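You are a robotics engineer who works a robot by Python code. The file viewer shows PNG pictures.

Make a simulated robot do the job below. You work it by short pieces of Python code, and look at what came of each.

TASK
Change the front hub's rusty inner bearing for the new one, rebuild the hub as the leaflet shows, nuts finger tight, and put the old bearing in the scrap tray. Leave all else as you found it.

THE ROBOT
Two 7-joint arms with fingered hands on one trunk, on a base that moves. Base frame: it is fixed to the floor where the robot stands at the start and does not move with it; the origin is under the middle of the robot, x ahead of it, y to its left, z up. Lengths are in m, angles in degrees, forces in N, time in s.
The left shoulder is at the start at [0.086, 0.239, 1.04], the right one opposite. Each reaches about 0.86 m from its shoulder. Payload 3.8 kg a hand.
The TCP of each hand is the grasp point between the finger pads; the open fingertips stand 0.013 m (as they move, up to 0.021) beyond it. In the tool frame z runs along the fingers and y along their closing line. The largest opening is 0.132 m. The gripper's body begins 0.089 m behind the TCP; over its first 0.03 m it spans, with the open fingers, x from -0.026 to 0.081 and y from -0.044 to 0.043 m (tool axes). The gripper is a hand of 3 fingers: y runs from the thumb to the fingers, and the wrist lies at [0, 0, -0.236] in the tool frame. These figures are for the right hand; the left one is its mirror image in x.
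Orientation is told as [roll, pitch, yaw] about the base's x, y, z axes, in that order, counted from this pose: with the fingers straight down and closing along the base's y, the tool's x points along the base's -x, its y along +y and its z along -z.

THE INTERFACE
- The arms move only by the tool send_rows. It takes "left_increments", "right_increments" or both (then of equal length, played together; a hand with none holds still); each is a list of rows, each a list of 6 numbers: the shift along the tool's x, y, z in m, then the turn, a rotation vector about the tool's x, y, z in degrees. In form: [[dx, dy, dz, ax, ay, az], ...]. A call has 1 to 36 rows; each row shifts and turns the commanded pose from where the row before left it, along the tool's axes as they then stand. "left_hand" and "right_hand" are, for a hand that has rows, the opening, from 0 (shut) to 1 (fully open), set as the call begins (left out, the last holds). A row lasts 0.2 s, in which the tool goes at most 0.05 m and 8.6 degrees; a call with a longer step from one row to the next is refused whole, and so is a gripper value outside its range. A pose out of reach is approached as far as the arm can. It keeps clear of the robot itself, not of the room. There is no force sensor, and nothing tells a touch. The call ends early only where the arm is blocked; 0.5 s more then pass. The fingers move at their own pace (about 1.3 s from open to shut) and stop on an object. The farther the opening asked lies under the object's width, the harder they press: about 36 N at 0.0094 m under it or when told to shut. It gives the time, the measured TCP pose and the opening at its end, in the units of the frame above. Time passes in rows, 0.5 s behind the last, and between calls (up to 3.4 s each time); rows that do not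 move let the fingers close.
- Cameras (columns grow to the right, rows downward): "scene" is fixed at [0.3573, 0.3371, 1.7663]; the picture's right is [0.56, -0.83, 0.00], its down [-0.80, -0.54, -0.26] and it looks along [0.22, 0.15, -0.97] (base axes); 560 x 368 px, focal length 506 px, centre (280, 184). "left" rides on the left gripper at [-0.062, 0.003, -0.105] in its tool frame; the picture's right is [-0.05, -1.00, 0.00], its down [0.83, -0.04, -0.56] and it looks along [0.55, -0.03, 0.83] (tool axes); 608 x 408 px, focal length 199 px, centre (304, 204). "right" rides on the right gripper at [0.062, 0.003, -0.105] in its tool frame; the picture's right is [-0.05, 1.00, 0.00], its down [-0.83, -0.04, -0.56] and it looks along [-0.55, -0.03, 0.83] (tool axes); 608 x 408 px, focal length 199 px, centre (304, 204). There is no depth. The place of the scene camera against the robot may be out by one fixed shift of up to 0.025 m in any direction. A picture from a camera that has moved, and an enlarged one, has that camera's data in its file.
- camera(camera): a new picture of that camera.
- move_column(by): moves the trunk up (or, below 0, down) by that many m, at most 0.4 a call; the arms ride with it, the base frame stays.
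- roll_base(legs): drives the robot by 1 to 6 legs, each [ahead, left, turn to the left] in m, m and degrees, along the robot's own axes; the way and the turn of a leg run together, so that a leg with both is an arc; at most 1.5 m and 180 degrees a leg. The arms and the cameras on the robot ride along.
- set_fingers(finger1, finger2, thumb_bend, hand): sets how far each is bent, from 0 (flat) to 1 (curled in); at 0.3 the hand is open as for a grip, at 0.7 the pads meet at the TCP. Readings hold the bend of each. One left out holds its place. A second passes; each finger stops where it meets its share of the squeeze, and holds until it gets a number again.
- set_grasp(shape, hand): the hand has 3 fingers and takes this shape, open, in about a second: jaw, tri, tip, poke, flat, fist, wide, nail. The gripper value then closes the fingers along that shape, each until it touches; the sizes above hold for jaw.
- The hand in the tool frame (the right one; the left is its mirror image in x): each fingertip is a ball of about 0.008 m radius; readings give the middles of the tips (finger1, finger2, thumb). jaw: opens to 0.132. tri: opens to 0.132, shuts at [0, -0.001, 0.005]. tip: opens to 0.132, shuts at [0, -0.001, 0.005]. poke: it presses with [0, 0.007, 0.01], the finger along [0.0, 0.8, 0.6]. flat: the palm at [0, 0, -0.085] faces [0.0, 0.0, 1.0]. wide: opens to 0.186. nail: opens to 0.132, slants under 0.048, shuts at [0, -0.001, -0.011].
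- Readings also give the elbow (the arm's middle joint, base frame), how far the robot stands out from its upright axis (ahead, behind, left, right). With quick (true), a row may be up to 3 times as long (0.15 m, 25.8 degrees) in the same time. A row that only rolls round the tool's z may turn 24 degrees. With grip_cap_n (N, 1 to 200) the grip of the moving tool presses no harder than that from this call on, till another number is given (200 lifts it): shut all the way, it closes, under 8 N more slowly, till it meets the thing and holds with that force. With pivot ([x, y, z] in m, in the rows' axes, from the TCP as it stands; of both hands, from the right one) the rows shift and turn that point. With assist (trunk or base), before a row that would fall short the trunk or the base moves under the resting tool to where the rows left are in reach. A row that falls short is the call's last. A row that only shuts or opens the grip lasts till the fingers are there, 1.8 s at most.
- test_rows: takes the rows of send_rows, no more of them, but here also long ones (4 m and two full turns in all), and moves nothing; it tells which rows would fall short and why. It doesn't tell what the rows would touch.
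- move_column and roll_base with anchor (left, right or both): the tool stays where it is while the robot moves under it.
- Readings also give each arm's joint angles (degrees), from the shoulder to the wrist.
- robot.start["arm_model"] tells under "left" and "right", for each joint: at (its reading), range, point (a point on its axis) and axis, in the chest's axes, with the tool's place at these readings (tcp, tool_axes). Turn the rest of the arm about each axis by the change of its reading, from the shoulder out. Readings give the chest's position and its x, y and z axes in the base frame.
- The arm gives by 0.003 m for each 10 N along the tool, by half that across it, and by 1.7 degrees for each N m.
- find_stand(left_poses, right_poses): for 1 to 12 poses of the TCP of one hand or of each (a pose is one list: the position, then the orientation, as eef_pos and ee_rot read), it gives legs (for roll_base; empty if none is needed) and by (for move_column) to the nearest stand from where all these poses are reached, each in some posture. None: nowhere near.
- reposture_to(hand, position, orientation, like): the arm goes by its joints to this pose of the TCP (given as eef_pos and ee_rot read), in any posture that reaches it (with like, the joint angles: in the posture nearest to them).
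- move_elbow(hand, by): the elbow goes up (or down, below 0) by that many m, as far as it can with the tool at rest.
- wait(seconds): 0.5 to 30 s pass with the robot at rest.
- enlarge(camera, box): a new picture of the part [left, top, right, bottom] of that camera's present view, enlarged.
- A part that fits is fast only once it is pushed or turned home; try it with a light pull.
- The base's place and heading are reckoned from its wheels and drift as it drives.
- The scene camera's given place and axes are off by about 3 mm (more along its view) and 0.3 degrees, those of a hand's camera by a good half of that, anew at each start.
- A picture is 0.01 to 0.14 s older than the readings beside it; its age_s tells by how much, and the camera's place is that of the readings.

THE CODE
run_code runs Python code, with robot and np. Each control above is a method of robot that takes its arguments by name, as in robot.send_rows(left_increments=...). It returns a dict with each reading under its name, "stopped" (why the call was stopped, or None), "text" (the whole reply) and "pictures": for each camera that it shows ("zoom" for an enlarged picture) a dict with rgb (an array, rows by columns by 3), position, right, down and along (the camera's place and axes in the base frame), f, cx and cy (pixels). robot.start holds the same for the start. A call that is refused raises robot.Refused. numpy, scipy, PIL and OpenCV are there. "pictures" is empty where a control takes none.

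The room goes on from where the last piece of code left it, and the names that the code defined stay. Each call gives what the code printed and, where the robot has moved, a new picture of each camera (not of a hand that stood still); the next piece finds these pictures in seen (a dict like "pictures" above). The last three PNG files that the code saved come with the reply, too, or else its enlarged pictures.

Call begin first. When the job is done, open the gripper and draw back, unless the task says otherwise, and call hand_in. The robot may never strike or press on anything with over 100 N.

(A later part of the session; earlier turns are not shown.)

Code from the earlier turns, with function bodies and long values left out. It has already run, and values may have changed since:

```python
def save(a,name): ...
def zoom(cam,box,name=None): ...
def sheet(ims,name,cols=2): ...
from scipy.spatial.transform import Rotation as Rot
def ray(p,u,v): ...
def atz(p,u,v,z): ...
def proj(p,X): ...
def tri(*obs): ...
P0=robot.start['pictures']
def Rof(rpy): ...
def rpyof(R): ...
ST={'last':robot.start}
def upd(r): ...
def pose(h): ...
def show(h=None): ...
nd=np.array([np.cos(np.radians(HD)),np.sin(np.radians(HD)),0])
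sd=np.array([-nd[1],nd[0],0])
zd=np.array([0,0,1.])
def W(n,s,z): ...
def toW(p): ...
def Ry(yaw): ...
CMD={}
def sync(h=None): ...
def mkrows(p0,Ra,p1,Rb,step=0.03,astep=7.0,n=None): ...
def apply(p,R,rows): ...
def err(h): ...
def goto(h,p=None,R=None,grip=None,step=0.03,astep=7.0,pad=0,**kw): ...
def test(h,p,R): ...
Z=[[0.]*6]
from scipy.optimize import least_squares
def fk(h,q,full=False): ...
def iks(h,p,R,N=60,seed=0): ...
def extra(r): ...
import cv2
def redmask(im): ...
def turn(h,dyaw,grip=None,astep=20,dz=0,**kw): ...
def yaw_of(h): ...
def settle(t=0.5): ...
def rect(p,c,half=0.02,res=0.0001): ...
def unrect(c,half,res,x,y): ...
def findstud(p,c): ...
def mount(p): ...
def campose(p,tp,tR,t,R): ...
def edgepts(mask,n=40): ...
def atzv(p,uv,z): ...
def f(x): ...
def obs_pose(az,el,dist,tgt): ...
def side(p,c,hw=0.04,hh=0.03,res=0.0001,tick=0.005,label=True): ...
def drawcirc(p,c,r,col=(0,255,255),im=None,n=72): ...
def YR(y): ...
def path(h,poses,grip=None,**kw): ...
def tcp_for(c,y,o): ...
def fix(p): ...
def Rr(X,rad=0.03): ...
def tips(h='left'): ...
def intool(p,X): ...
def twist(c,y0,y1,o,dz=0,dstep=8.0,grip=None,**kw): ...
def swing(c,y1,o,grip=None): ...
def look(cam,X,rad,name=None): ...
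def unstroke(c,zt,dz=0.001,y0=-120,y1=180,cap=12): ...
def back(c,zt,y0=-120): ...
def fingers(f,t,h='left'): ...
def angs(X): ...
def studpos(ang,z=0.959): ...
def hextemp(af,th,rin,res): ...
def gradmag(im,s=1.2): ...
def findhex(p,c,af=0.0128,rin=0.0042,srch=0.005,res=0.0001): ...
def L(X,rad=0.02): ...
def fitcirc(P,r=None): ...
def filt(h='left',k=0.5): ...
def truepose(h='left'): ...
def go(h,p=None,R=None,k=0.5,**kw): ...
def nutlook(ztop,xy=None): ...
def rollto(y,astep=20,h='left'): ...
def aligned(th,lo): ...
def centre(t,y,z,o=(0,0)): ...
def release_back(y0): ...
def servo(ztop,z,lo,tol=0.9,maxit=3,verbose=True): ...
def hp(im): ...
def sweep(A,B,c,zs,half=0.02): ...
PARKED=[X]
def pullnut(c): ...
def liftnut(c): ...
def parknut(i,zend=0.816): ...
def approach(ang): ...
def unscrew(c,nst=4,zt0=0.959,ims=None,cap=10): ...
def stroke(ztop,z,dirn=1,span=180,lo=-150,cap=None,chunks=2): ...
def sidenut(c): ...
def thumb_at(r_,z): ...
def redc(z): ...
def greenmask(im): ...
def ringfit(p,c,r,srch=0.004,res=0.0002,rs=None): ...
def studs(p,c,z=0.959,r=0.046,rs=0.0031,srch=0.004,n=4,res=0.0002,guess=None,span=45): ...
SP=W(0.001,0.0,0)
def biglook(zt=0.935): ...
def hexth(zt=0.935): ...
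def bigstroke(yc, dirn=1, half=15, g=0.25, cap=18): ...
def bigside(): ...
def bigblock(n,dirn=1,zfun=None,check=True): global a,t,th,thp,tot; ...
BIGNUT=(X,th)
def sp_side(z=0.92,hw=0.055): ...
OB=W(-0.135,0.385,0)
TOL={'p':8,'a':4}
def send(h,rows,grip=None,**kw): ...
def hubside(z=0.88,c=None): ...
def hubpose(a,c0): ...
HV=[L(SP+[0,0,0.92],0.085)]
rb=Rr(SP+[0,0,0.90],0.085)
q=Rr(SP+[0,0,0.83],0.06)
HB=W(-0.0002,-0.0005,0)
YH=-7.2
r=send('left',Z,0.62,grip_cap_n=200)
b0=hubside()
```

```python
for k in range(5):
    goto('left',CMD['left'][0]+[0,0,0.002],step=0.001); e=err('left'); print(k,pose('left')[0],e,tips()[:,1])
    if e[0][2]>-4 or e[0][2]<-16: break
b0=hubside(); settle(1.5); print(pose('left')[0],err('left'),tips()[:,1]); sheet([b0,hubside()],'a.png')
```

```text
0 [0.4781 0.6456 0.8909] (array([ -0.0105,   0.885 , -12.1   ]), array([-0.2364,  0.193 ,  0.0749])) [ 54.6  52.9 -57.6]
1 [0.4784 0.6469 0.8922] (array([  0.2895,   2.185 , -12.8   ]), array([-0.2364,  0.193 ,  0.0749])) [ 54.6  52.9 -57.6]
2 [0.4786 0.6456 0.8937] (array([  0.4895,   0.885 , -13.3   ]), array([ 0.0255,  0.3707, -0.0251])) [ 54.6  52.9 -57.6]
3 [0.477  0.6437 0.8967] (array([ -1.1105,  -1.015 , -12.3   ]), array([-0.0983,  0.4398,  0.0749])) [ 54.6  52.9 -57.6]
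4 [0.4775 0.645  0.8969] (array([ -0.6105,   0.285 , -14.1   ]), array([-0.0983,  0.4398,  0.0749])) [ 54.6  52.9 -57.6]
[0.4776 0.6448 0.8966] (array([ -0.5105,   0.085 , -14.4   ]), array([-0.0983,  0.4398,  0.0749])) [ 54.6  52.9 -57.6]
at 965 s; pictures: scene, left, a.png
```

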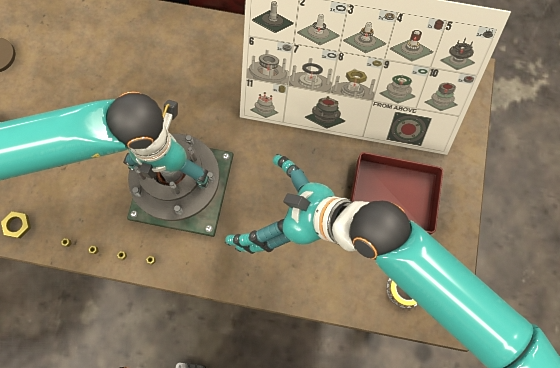

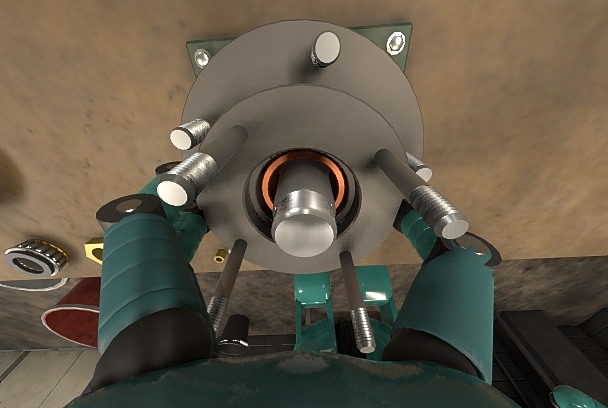

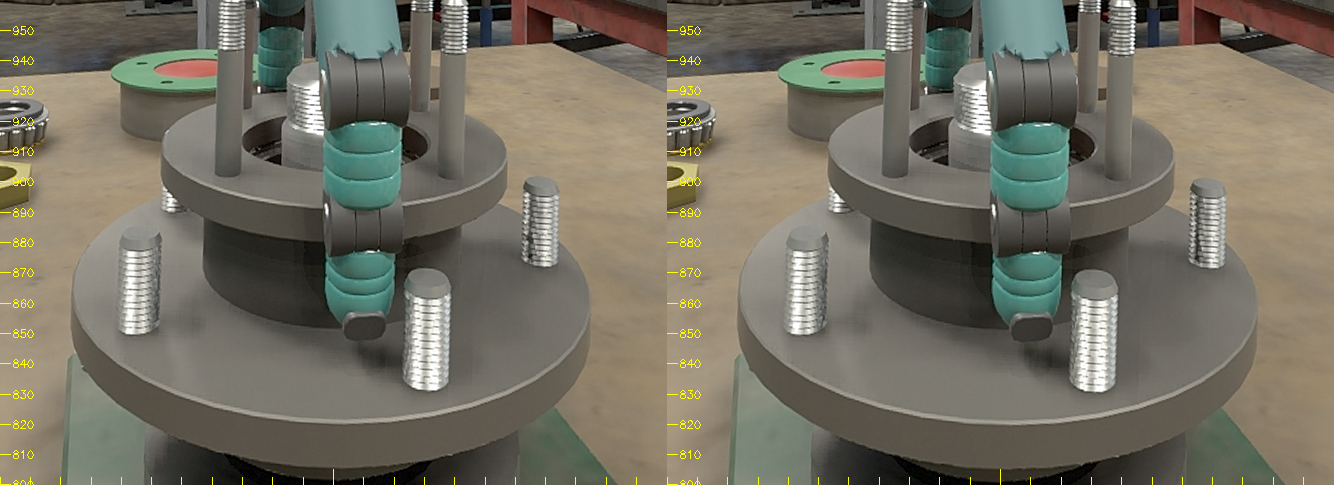

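```python
ims=[]
for k in range(2):
    goto('left',CMD['left'][0]+[0,0,0.02],step=0.002); print(k,pose('left')[0],err('left'),tips()[:,1]); ims.append(hubside(0.885))
sheet(ims,'a.png')
```

```text
0 [0.4756 0.6453 0.932 ] (array([-2.5105,  0.585 ,  1.    ]), array([-0.0983,  0.4398,  0.0749])) [ 54.6  52.9 -57.6]
1 [0.4771 0.6454 0.9514] (array([-1.0105,  0.685 ,  0.4   ]), array([-0.0983,  0.4398,  0.0749])) [ 54.6  52.9 -57.6]
at 971 s; pictures: scene, left, a.png
```

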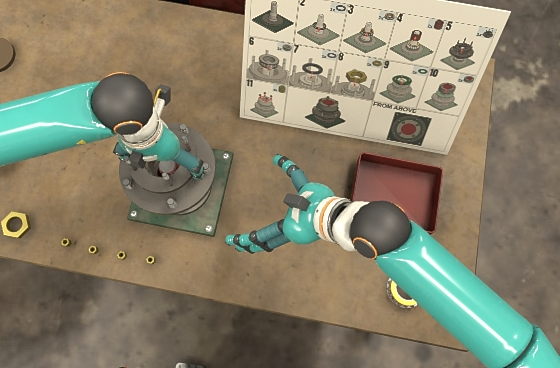

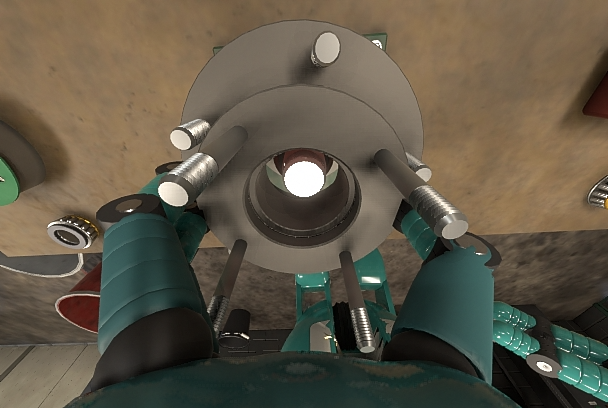

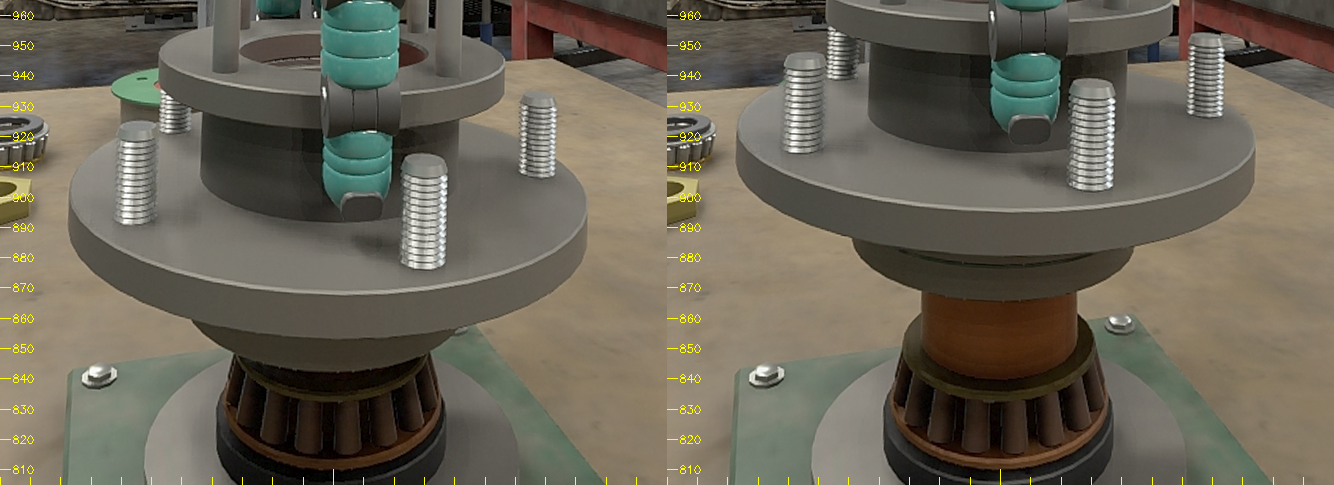

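```python
filt(); goto('left',np.r_[CMD['left'][0][:2],1.025],step=0.004); print(pose('left')[0],err('left'),tips()[:,1]); filt()
b=side(Rr(SP+[0,0,0.94],0.12),SP+[0,0,0.94],0.12,0.12,0.00033,0.01); save(b,'a.png'); HUB_HELD=L(CMD['left'][0],0.08); HUB_TOP=truepose()[0].copy()
```

```text
[0.4786 0.6445 1.025 ] (array([ 0.9948, -0.5575,  0.    ]), array([-0.1454,  0.1927,  0.0378])) [ 54.6  52.9 -57.9]
at 975 s; pictures: scene, left, a.png
```

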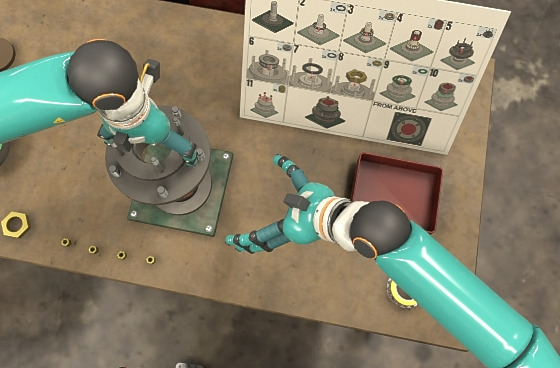

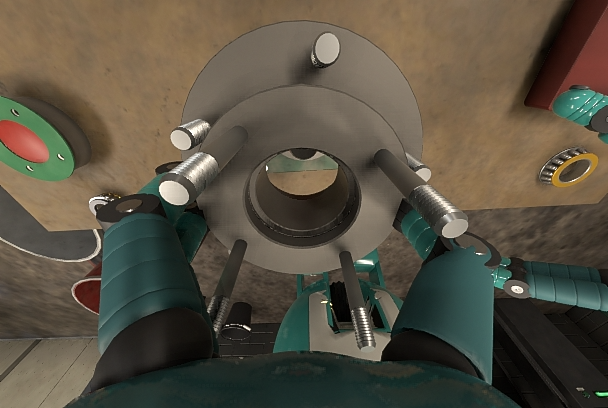

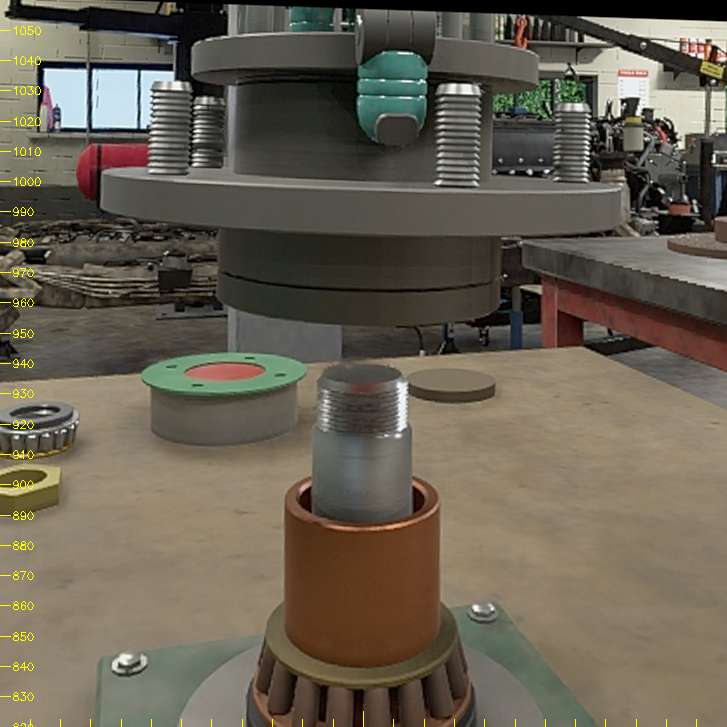

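```python
def smooth(h,p,R=None,vmax=0.012,acc=0.003):
    p0,Ra=CMD[h]; R=Ra if R is None else R; D=np.linalg.norm(p-p0); rv=Rot.from_matrix(Ra.T@R).as_rotvec()
    n=max(2,int(np.ceil(D/vmax*1.5)),int(np.ceil(np.degrees(np.linalg.norm(rv))/6*1.5)))
    u=np.linspace(0,1,n+1)[1:]; u=3*u**2-2*u**3
    return path(h,[(p0+(p-p0)*k,Ra@Rot.from_rotvec(rv*k).as_matrix()) for k in u])
HP=W(0.015,0.222,0)
smooth('left',HP+[0,0,1.025],vmax=0.018); filt(); smooth('left',HP+[0,0,0.872],vmax=0.015); filt(); print(pose('left')[0],err('left'),tips()[:,1])
for z in (0.866,0.863,0.860,0.857):
    goto('left',HP+[0,0,z],step=0.0015); e=err('left'); print(z,pose('left')[0],e,tips()[:,1])
    if e[0][2]>2.5: break
save(hubside(0.86,HP),'a.png')
```

```text
[0.4038 0.863  0.8784] (array([-1.2345,  3.5772,  3.2   ]), array([-0.9805, -0.6134,  0.1243])) [ 48.4  48.4 -51.6]
0.866 [0.403  0.8613 0.8669] (array([-3.269 ,  5.4545,  0.9   ]), array([-1.3398, -0.8158, -0.1801])) [ 48.4  48.4 -46.3]
0.863 [0.4031 0.8615 0.8672] (array([-3.169 ,  5.6545,  4.2   ]), array([-0.8322, -0.7753, -0.2767])) [ 48.4  48.4 -47. ]
at 987 s; pictures: scene, right, left, a.png
```

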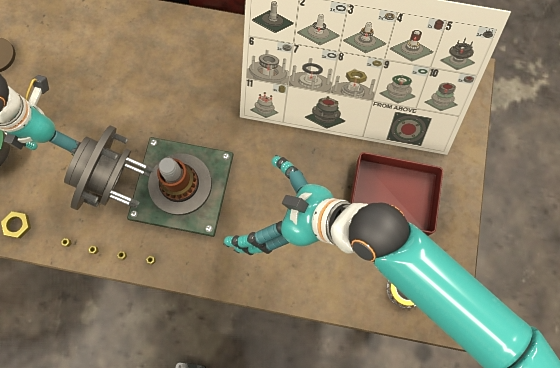

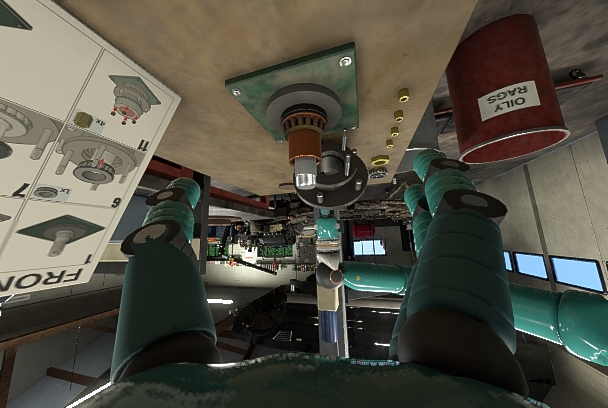

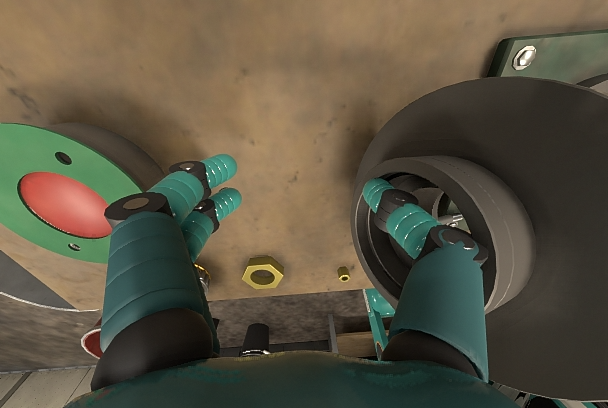

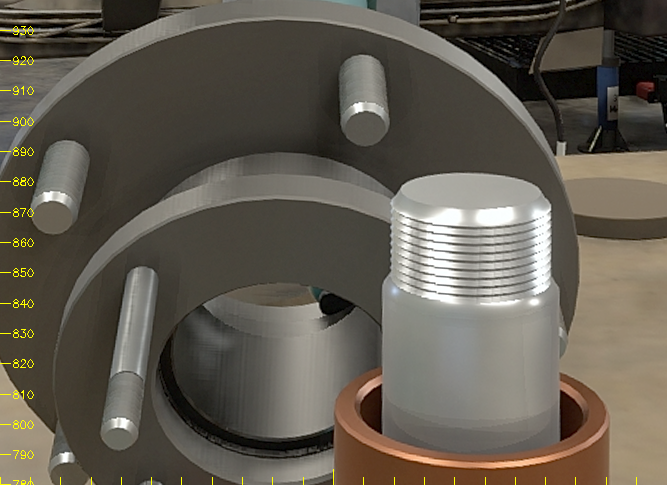

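```python
show('left'); print(tips())
s1=look('scene',W(0,0.16,0.85),0.11); a=L(W(0.015,0.17,0.86),0.06); b=Rr(W(0,0.14,0.86),0.11)
sheet([s1['rgb'],a['rgb'],b['rgb'][::-1,::-1]],'a.png')
```

```text
left [0.4031, 0.8615, 0.8672] [-2.1, -0.8, 15.6] w 0.0809 j [73.4, 65.8, -66.7, 85.7, -92.2, 79.6, -61.8] el [0.1083, 0.9048, 1.1482]
[[-11.6  48.4   4.8]
 [ 12.4  48.4   5.9]
 [ -0.6 -47.    4.3]]
at 987 s; pictures: a.png
```

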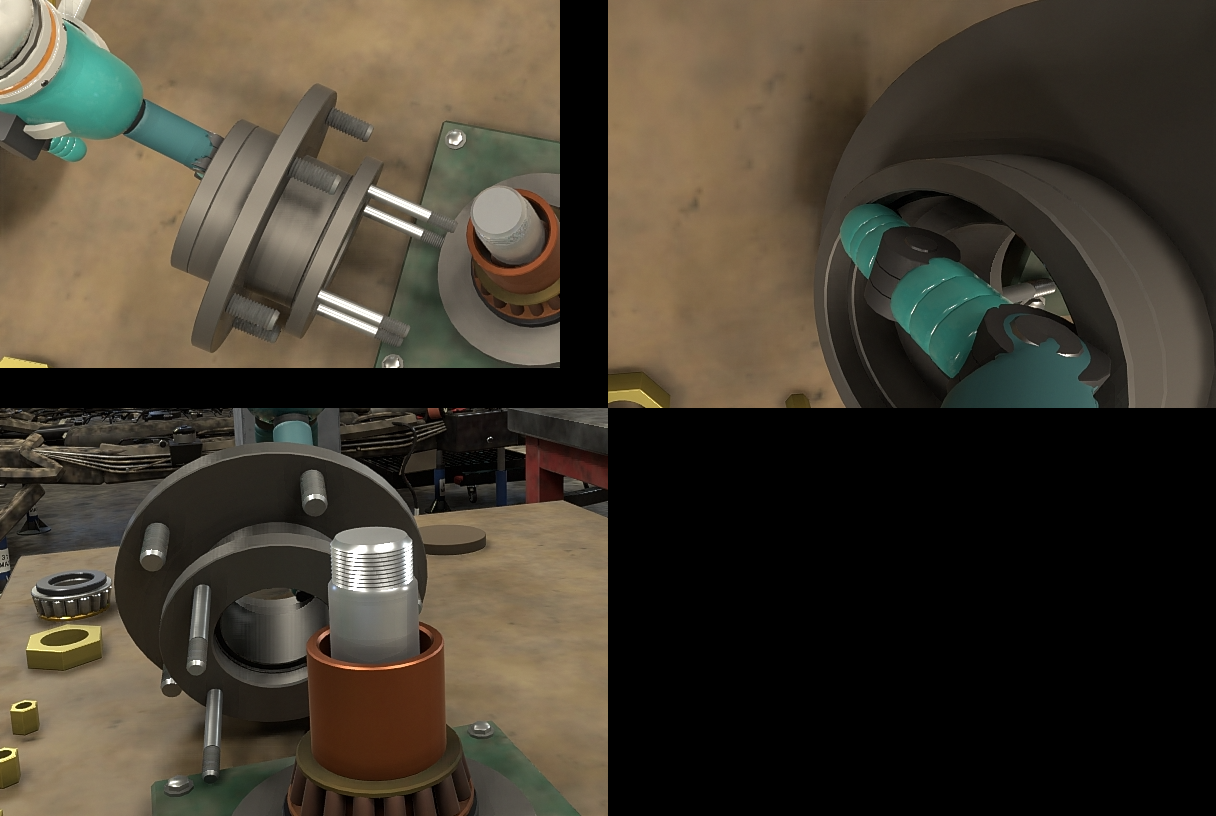

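```python
TOL['p']=12
goto('left',CMD['left'][0]+0.012*sd+[0,0,0.003],step=0.002); print(err('left'),tips()[:,1])
goto('left',CMD['left'][0]+0.025*sd+[0,0,0.008],step=0.004); print(err('left'),tips()[:,1]); filt('left',0.8)
s1=look('scene',W(0,0.16,0.85),0.11); a=L(W(0.015,0.17,0.86),0.08); sheet([s1['rgb'],a['rgb']],'a.png')
```

```text
(array([ 0.2619, -1.316 ,  2.1   ]), array([ 0.8885,  0.1218, -0.6619])) [ 48.4  48.4 -52.9]
(array([ 2.3095, -4.9795, -3.1   ]), array([ 1.2196,  0.4237, -0.4618])) [ 48.4  48.4 -49.9]
at 991 s; pictures: scene, left, a.png
```

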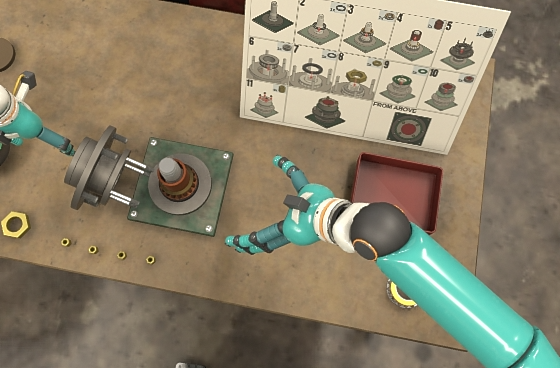

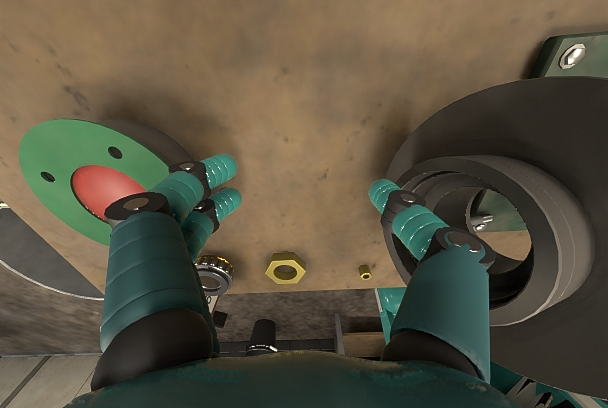

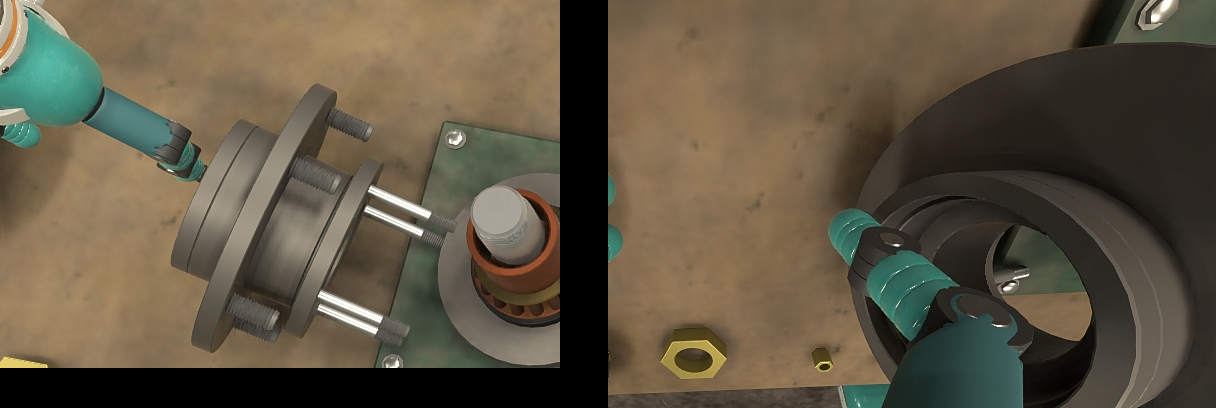

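```python
go('left',CMD['left'][0]+0.01*sd+[0,0,0.03],step=0.01); go('left',np.r_[CMD['left'][0][:2],1.04],YR(0),step=0.03)
go('left',W(-0.02,0.15,1.04),YR(0),grip=1.0); settle(); HC0=W(0,0.14,0.865)
V1=L(HC0,0.11)
go('left',W(0.0,0.19,1.04),YR(85)); settle(); V2=L(HC0,0.11)
go('left',W(0.0,0.12,1.04),YR(-70)); settle(); V3=L(HC0,0.11)
V4=Rr(HC0,0.11)
sheet([V1['rgb'],V2['rgb'],V3['rgb'],V4['rgb']],'a.png')
```

```text
at 1005 s; pictures: scene, left, a.png
```

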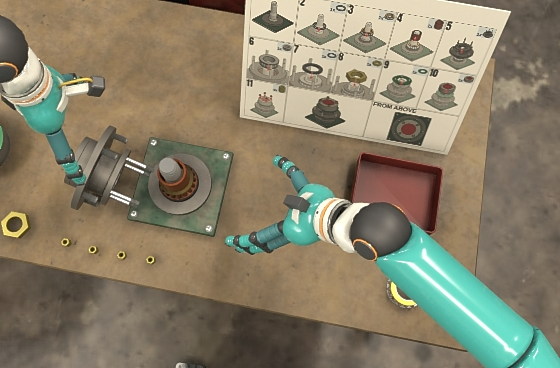

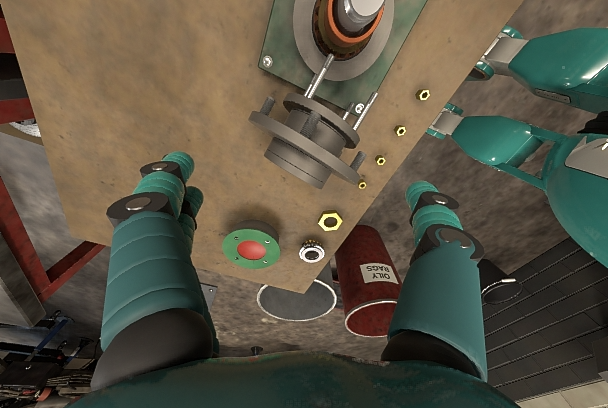

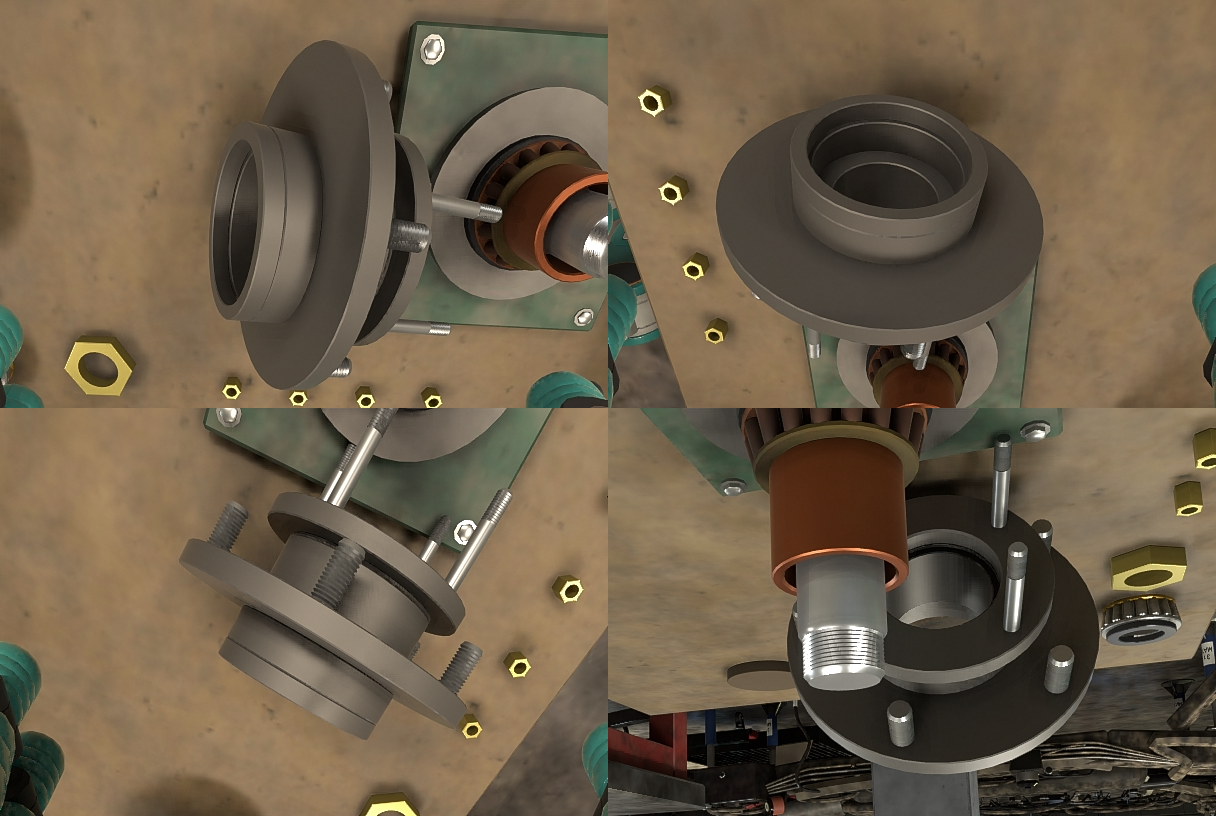

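```python
PT={'uf':[(V1,450,329),(V3,505,84),(V4,409,141)],'ub':[(V1,500,213),(V3,386,3)],'lf':[(V4,395,32),(V3,445,110)],
'wt':[(V1,429,236),(V3,351,140),(V4,294,330)],'wf':[(V3,473,239),(V4,450,277),(V1,349,372)]}
for k,o in PT.items(): X,rs=tri(*o); print(k,toW(X),rs)
WB=np.stack([nd,sd,zd],1)
def cyl(r,an,z): return np.array([r*np.cos(np.radians(an)),r*np.sin(np.radians(an)),z])
# hub frame: z from the bottom face up, +x = the direction now on top
def hubpts(w): return {'uf':cyl(.046,45,.139),'ub':cyl(.046,-45,.139),'lf':cyl(.046,135,.139),'wt':cyl(.07,w,.067),'wf':cyl(.07,w+72,.067)}
ax0=-sd*np.cos(0.3)-zd*np.sin(0.3); x0=zd*np.cos(0.3)-sd*np.sin(0.3); Rh0=np.stack([x0,np.cross(ax0,x0),ax0],1)
best=None
for sg in (1,-1):
    def f(x):
        R=Rot.from_rotvec(x[3:6]).as_matrix()@Rh0; p=W(-0.01,0.2,0.89)+x[:3]; m=hubpts(x[6])
        return np.concatenate([proj(v,p+R@(m[k]*[1,sg,1]))-[u,w] for k,o in PT.items() for v,u,w in o])
    s=least_squares(f,np.r_[np.zeros(6),-18.]); print(sg,s.cost,s.x)
    if best is None or s.cost<best[0]: best=(s.cost,sg,s.x)
_,SG,x=best; RH=Rot.from_rotvec(x[3:6]).as_matrix()@Rh0; PH=W(-0.01,0.2,0.89)+x[:3]; print(toW(PH),WB.T@RH)
PROF=[(0.046,0),(0.038,0),(0.046,0.025),(0.083,0.025),(0.083,0.038),(0.042,0.038),(0.056,0.072),(0.056,0.082),(0.0305,0.082)]
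def drawhub(v,p,R,im=None):
    im=v['rgb'].copy() if im is None else im; t=np.linspace(0,2*np.pi,90)
    for r_,z in PROF:
        X=p+np.stack([r_*np.cos(t),r_*np.sin(t),z+0*t],1)@R.T
        for u,w in proj(v,X): cv2.circle(im,(int(u*4-2),int(w*4-2)),3,(0,255,255),-1,cv2.LINE_AA,2)
    return im
sheet([drawhub(v,PH,RH) for v in (V1,V2,V3,V4)],'a.png')
```

```text
uf [-0.0632  0.049   0.8754] [0.0009, 0.0013, 0.0006]
ub [0.0033 0.0455 0.8932] [0.0012, 0.0012]
lf [-0.0597  0.072   0.8127] [0.0001, 0.0001]
wt [-0.0002  0.0915  0.9408] [0.0021, 0.0009, 0.0017]
wf [-0.073   0.1114  0.9184] [0.0016, 0.0011, 0.0012]
1 382.9300478114049 [  0.0045  -0.0164   0.0143   0.1275   0.018   -0.1363 -21.6852]
-1 16361.48913999113 [ -0.0047  -0.1654   0.1005  -0.4562   1.3813   2.0074 -20.6165]
[-0.0122  0.1831  0.9043] [[-0.0785 -0.9902 -0.1154]
 [-0.4067  0.1375 -0.9032]
 [ 0.9102 -0.024  -0.4135]]
at 1005 s; pictures: a.png
```

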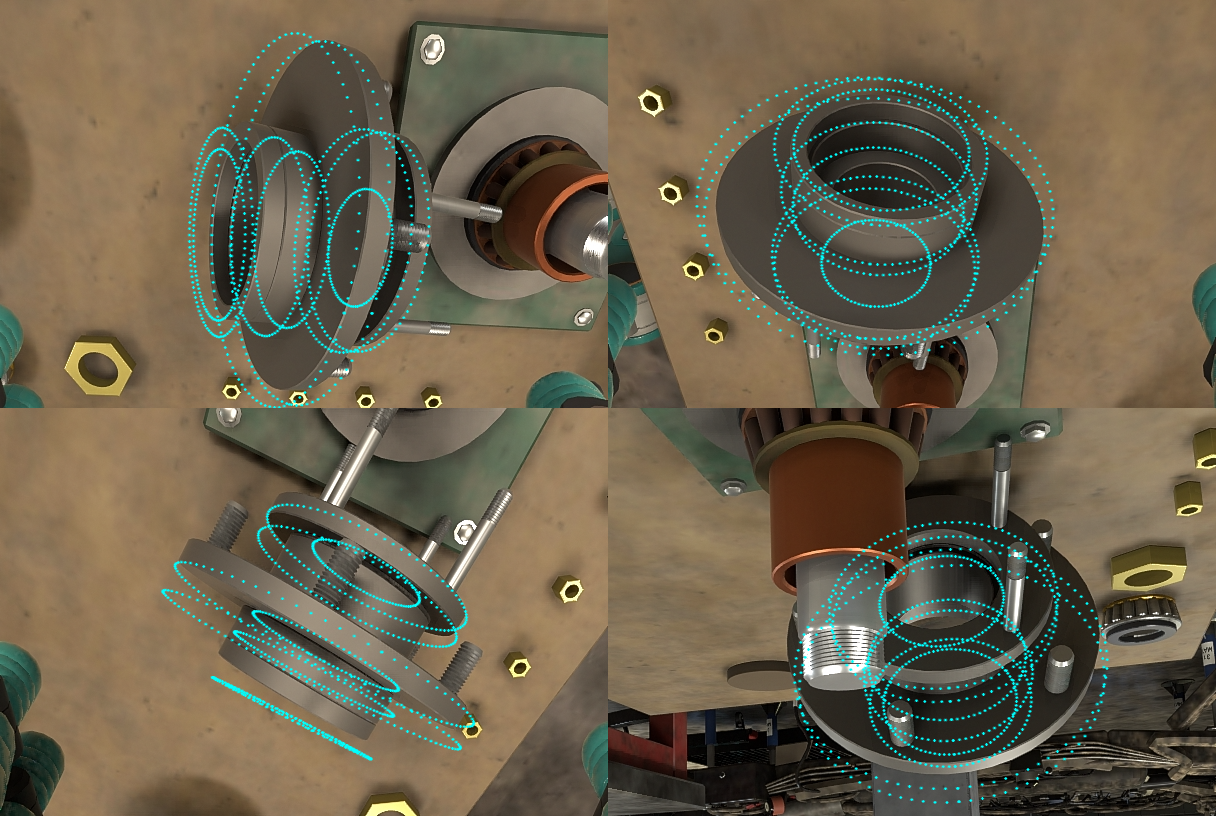

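```python
PT['ub']=[(V1,500,213)]
CP=[(V2,0,[(182,150),(371,152),(280,96),(280,218)]),(V1,0,[(210,235),(243,122),(232,319),(264,215)]),(V2,3,[(109,205),(435,215),(270,329)]),(V1,3,[(325,41),(283,389),(369,200)]),(V4,4,[(491,228),(300,353)]),(V4,7,[(445,185),(330,262)])]
tt=np.linspace(0,2*np.pi,1500)
def f(x):
    R=Rot.from_rotvec(x[3:6]).as_matrix()@Rh0; p=W(-0.01,0.2,0.89)+x[:3]; m=hubpts(x[6]); dz=np.array([0,0,x[7]])
    res=list(np.concatenate([proj(v,p+R@(m[k]+dz))-[u,w] for k,o in PT.items() for v,u,w in o]))
    for v,i,pp in CP:
        r_,z=PROF[i]; z+=x[7] if i==7 else (x[8] if i in(3,4) else 0); uv=proj(v,p+np.stack([r_*np.cos(tt),r_*np.sin(tt),z+0*tt],1)@R.T)
        for q in pp:
            d=uv-q; j=np.argmin((d**2).sum(1)); tg=uv[(j+1)%1499]-uv[j-1]; tg/=np.linalg.norm(tg); res.append(d[j,0]*tg[1]-d[j,1]*tg[0])
    return np.array(res)
s=least_squares(f,np.r_[x,0,0],loss='soft_l1',x_scale=[.001]*3+[.01]*3+[1,.001,.001],diff_step=None); x=s.x; print(s.cost,x,s.fun.round(0))
RH=Rot.from_rotvec(x[3:6]).as_matrix()@Rh0; PH=W(-0.01,0.2,0.89)+x[:3]; print(toW(PH),WB.T@RH)
PROF=[(r_,z+(x[7] if z>0.05 else x[8] if z>0 else 0)) for r_,z in PROF]; print(PROF)
sheet([drawhub(v,PH,RH) for v in (V1,V2,V3,V4)],'a.png')
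```

```text
130.51316984676095 [  0.0098  -0.0216  -0.0012   0.0405   0.0207  -0.1593 -17.9686  -0.0066   0.0027] [  0.  -1.   1.  -7.   0.  -2.  -0.   1.   0.  -1.   3.  -4. -13.  -0.  -6.   4.  -3. -21.  -5.   6.   4. -23.  -8.  -4.  -0.   7.   2.   1.  -0.   1.   1.
   0.   3.   3.   1.   5.   3.   1.  -3.  -2.  -1.  -8.]
[-0.0093  0.1762  0.8888] [[-0.047  -0.9873 -0.1515]
 [-0.3349  0.1585 -0.9288]
 [ 0.9411  0.0071 -0.3381]]
[(0.046, 0), (0.038, 0), (0.046, np.float64(0.027735249296210143)), (0.083, np.float64(0.027735249296210143)), (0.083, np.float64(0.04073524929621014)), (0.042, np.float64(0.04073524929621014)), (0.056, np.float64(0.06536632497408672)), (0.056, np.float64(0.07536632497408673)), (0.0305, np.float64(0.07536632497408673))]
at 1005 s; pictures: a.png
```

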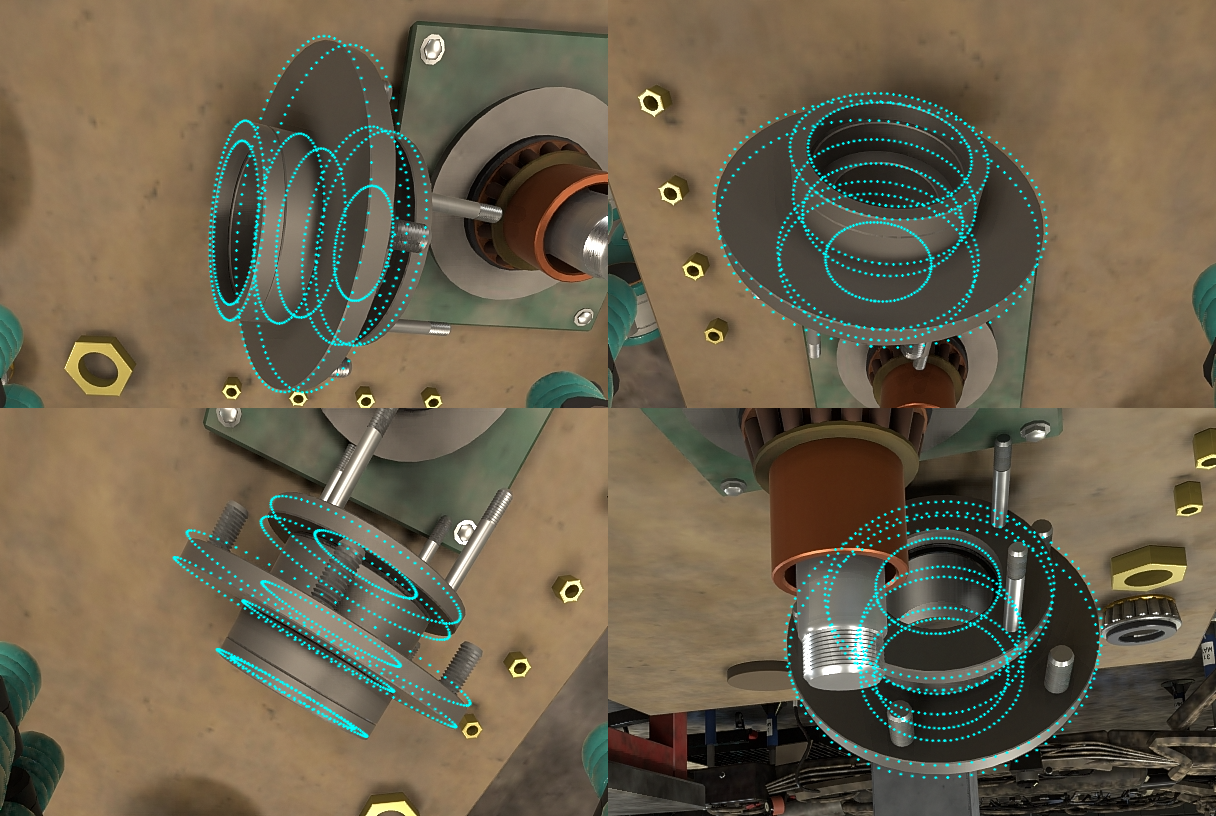

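```python
p=seen['left']
print('corner',toW(atz(p,305,293,0.798)),'left edge',toW(atz(p,52,220,0.798)),'puck',toW(atz(P0['scene'],0,55,0.81)))
print('cap',toW(atz(p,251,249,0.836)),'hub spindle',toW(atz(p,360,3,0.936)))
PROF=[(0.046,0),(0.038,0),(0.046,0.027),(0.083,0.027),(0.083,0.0395),(0.042,0.0395),(0.056,0.0695),(0.056,0.080),(0.0305,0.080)]
def hubpts(w): return {'uf':cyl(.046,45,.137),'ub':cyl(.046,-45,.137),'lf':cyl(.046,135,.137),'wt':cyl(.07,w,.0655),'wf':cyl(.07,w+72,.0655)}
VV=[V1,V2,V3,V4]
def f(x):
    R=Rot.from_rotvec(x[3:6]).as_matrix()@Rh0; p=W(-0.01,0.2,0.89)+x[:3]; m=hubpts(-18); off={id(v):x[6+3*i:9+3*i] for i,v in enumerate(VV)}
    res=list(np.concatenate([proj(v,p+off[id(v)]+R@m[k])-[u,w] for k,o in PT.items() for v,u,w in o])/3)
    for v,i,pp in CP:
        r_,z=PROF[i]; uv=proj(v,p+off[id(v)]+np.stack([r_*np.cos(tt),r_*np.sin(tt),z+0*tt],1)@R.T)
        for q in pp:
            d=uv-q; j=np.argmin((d**2).sum(1)); tg=uv[(j+1)%1499]-uv[j-1]; tg/=np.linalg.norm(tg); res.append((d[j,0]*tg[1]-d[j,1]*tg[0])/2)
    return np.r_[res,x[6:]/0.0015]
s=least_squares(f,np.r_[x[:6],np.zeros(12)],loss='soft_l1',x_scale=[.001]*3+[.01]*3+[.001]*12); xh=s.x; print(s.cost,xh[6:]*1000,s.fun.round(1))
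RH=Rot.from_rotvec(xh[3:6]).as_matrix()@Rh0; PH=W(-0.01,0.2,0.89)+xh[:3]; print(toW(PH),WB.T@RH,'foot',toW(PH+RH@[-0.083,0,0.0395]))
```

```text
corner [-0.1959  0.5704  0.798 ] left edge [0.4282 0.5321 0.798 ] puck [0.1874 0.445  0.81  ]
cap [0.0035 0.4072 0.836 ] hub spindle [0.0022 0.0072 0.936 ]
35.694364462680944 [ 0.3008 -1.6023 -0.4222  0.7633 -3.1081 -0.6363 -1.4086  1.4237 -0.3086  0.0517  4.2181  2.5624] [ 0.8 -0.2  0.6 -1.7  0.1 -1.8  0.2  1.1  0.6 -0.8  1.5 -0.5 -1.7  0.2 -0.5 -0.  -1.5 -8.5 -0.9  0.8  0.8 -8.3 -0.6 -1.6 -0.1  2.1  1.   1.1  0.6 -0.2  0.1
  0.6  1.5 -0.1 -0.3  1.   0.8 -0.4  0.  -2.1  0.1 -2.2  0.2 -1.1 -0.3  0.5 -2.1 -0.4 -0.9  0.9 -0.2  0.   2.8  1.7]
[-0.0095  0.1783  0.8868] [[-0.0399 -0.9864 -0.1592]
 [-0.3496  0.1631 -0.9226]
 [ 0.9361  0.0188 -0.3513]] foot [-0.0125  0.1709  0.7953]
at 1005 s; pictures: none, as the robot has not moved
```

```python
go('left',W(-0.05,0.2,1.05),YR(20),step=0.04)
def locate(views,z=0.936):
    out=[]
    for v in views:
        Y,s2,_=ringfit(v,SP+[0,0,z],0.013,srch=0.008); out.append(toW(Y)[:2]*1000)
    return np.array(out)
PRE=L(W(-0.05,0.2,0.8),0.25); PRER=Rr(W(0,0,0.87),0.1)
r=upd(robot.roll_base(legs=[[0,0.15,0]],anchor='both')); print(extra(r),r['robot x, y, heading']); sync(); show()
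```

```text
[] [-0.0119, 0.5106, 22.7]
left [0.3554, 0.8101, 1.0479] [0.1, -0.4, 42.9] w 0.1307 j [97.0, 56.1, -64.1, 101.5, -80.7, 98.5, -2.2] el [0.1231, 0.9973, 1.2374]
right [0.5046, 0.4714, 0.9836] [0.0, -46.5, 98.0] w 0.1317 j [49.1, 83.6, -39.5, 106.1, 123.1, -55.2, -143.9] el [0.341, 0.073, 1.1616]
at 1012 s; pictures: scene, left, 1170_zoom.png, 1171_zoom.png
```

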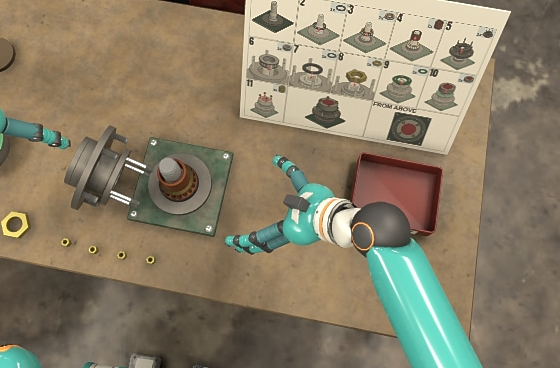

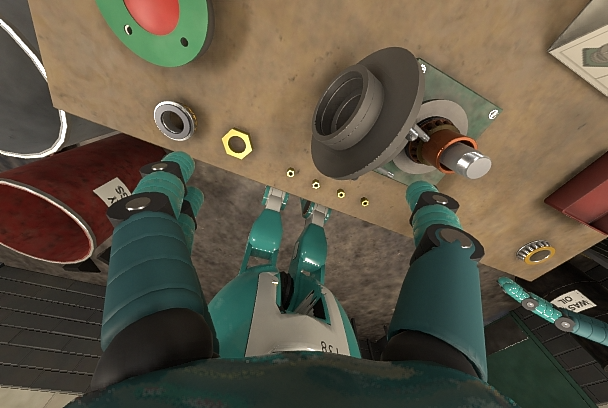

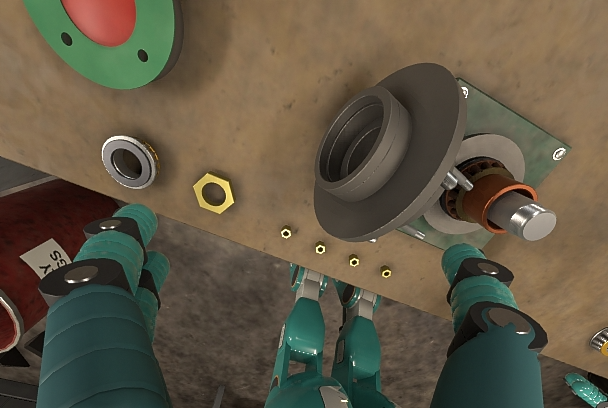

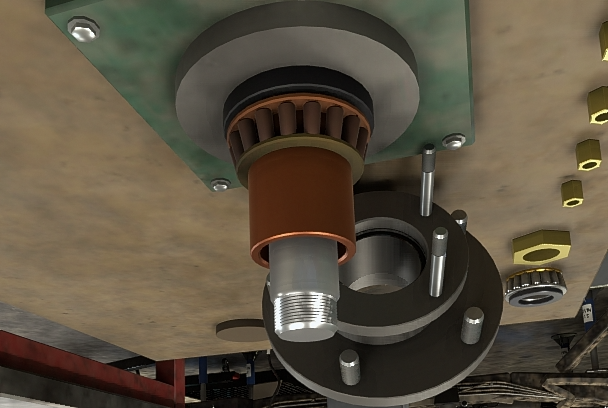

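```python
POST=L(W(-0.05,0.2,0.8),0.25); POSTR=Rr(W(0,0,0.87),0.1)
def shiftat(A,B,c,half=0.012,srch=0.015,res=0.0003):
    u=rect(A,c,half,res).astype(np.float32); v=rect(B,c,half+srch,res).astype(np.float32)
    f=cv2.matchTemplate(v,u,cv2.TM_CCOEFF_NORMED); y,x=np.unravel_index(f.argmax(),f.shape); m=(f.shape[0]-1)/2
    return np.round([-(y-m)*res*1000,-(x-m)*res*1000],1),round(float(f.max()),2)
for n_,c,h in [('big',BIGNUT[0],0.03),('n0',PARKED[0],0.012),('n3',PARKED[3],0.012),('sp',SP+[0,0,0.936],0.018),('ob',OB+[0,0,0.822],0.03),('cap',W(-0.03,0.38,0.836),0.02)]: print(n_,shiftat(PRE,POST,c,h))
for n_,c,h in [('bolt',W(-0.072,-0.072,0.812),0.012),('bolt2',W(0.072,-0.072,0.812),0.012),('bolt3',W(-0.072,0.072,0.812),0.012),('sp',SP+[0,0,0.936],0.016)]: print(n_,shiftat(PRER,POSTR,c,h))
save(POST['rgb'],'a.png')
```

```text
big (array([ 2.1, -0.3]), 0.98)
n0 (array([2.4, 1.5]), 0.97)
n3 (array([2.4, 0.3]), 0.99)
sp (array([0.9, 1.5]), 0.96)
ob (array([ 2.1, -0.9]), 0.93)
cap (array([ 1.5, -0.6]), 0.99)
bolt (array([15., 15.]), 1.0)
bolt2 (array([2.4, 1.2]), 0.98)
bolt3 (array([1.2, 2.7]), 0.94)
sp (array([3. , 5.7]), 0.98)
at 1012 s; pictures: a.png
```

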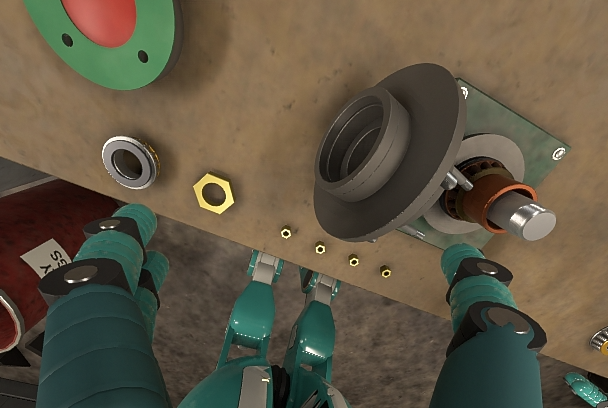

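```python
def az(a_): return np.cos(np.radians(a_))*nd+np.sin(np.radians(a_))*sd
def frame(y,z): return np.stack([np.cross(y,z),y,z],1)
u=az(110); T35=np.radians(35); Rp=frame(u*np.cos(T35)+zd*np.sin(T35),u*np.sin(T35)-zd*np.cos(T35))
upd(robot.set_fingers(finger1=0.3,finger2=0.3,thumb_bend=0.65,hand='left')); tht=np.array(ST['last']['left_fingertips'][2]); print(tht)
CC=W(0.003,0.411,0)
def push_p(d,z): return CC+u*d+[0,0,z]-Rp@tht
print(test('left',push_p(-0.088,0.95),Rp))
go('left',push_p(-0.088,0.99),YR(20),step=0.03); go('left',push_p(-0.088,0.95),Rp,astep=6)
rows=mkrows(*CMD['left'],push_p(-0.088,0.815),Rp,0.05)+mkrows(push_p(-0.088,0.815),Rp,push_p(0.025,0.815),Rp,0.05); print(robot.test_rows(left_increments=rows)['text'])
go('left',push_p(-0.088,0.85),Rp,step=0.02); go('left',push_p(-0.085,0.817),Rp,step=0.008); show('left')
a=L(CC-0.05*u+[0,0,0.82],0.06); s1=look('scene',W(0,0.28,0.85),0.12); sheet([a['rgb'],s1['rgb']],'a.png')
```

```text
[-0.0009 -0.0198  0.006 ]
every row is in reach
left fingertips at the last pose, as now bent (base frame): [[0.339, 1.025, 1.005], [0.321, 1.009, 1.005], [0.381, 0.96, 0.95]]
every row is in reach
left fingertips at the last pose, as now bent (base frame): [[0.262, 1.108, 0.869], [0.244, 1.092, 0.869], [0.304, 1.045, 0.818]]
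left [0.369, 0.971, 0.8328] [35.1, 0.0, 42.6] w 0.0769 j [92.6, 35.0, -102.0, 59.4, -92.0, 93.7, -26.3] el [0.198, 0.9261, 1.1574]
at 1019 s; pictures: scene, left, a.png
```

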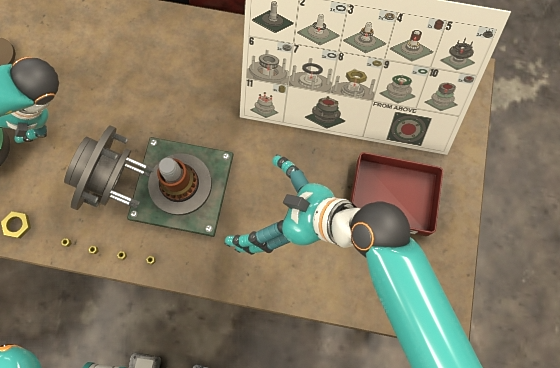

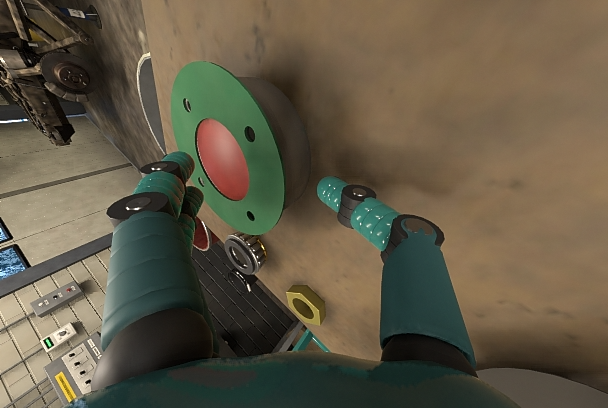

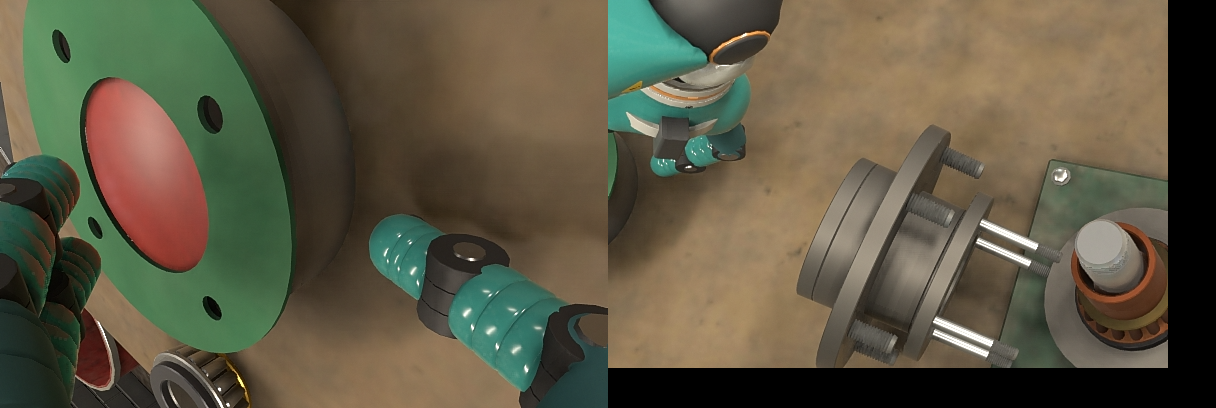

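```python
def gasket_c(c,z=0.836):
    a=L(np.r_[c[:2],z],0.075); X,sc,im=ringfit(a,np.r_[c[:2],z],0.063,srch=0.012,res=0.0003,rs=[0.063,0.031]); return X,sc,a
X,sc,a=gasket_c(CC); print(toW(X),sc); goal=W(-0.025,0.488,0)
for k in range(3):
    X0=X*[1,1,0]; d=goal-X0; step=min(np.linalg.norm(d),0.028); v=d/np.linalg.norm(d)
    goto('left',X0-v*0.068+[0,0,0.816]-Rp@tht,step=0.005)
    goto('left',X0-v*0.062+v*step+[0,0,0.816]-Rp@tht,step=0.004); e=err('left')[0]
    X,sc,a=gasket_c(X0+v*step); print(k,toW(X),round(sc,2),e,tips()[2])
save(a['rgb'],'a.png')
```

```text
[-0.0012  0.4137  0.836 ] 2.099541425704956
0 [-0.0151  0.4524  0.836 ] 1.92 [ 0.2173 -1.156  -1.0717] [ -0.7 -15.1   4.2]
1 [-0.0295  0.4911  0.836 ] 2.35 [-0.0453  0.5174  0.2283] [-0.1 -4.8 -2.6]
2 [-0.0169  0.4976  0.836 ] 1.38 [ 0.6873  0.9612 -1.1717] [  0.  -11.6   2.3]
at 1035 s; pictures: scene, left, a.png
```

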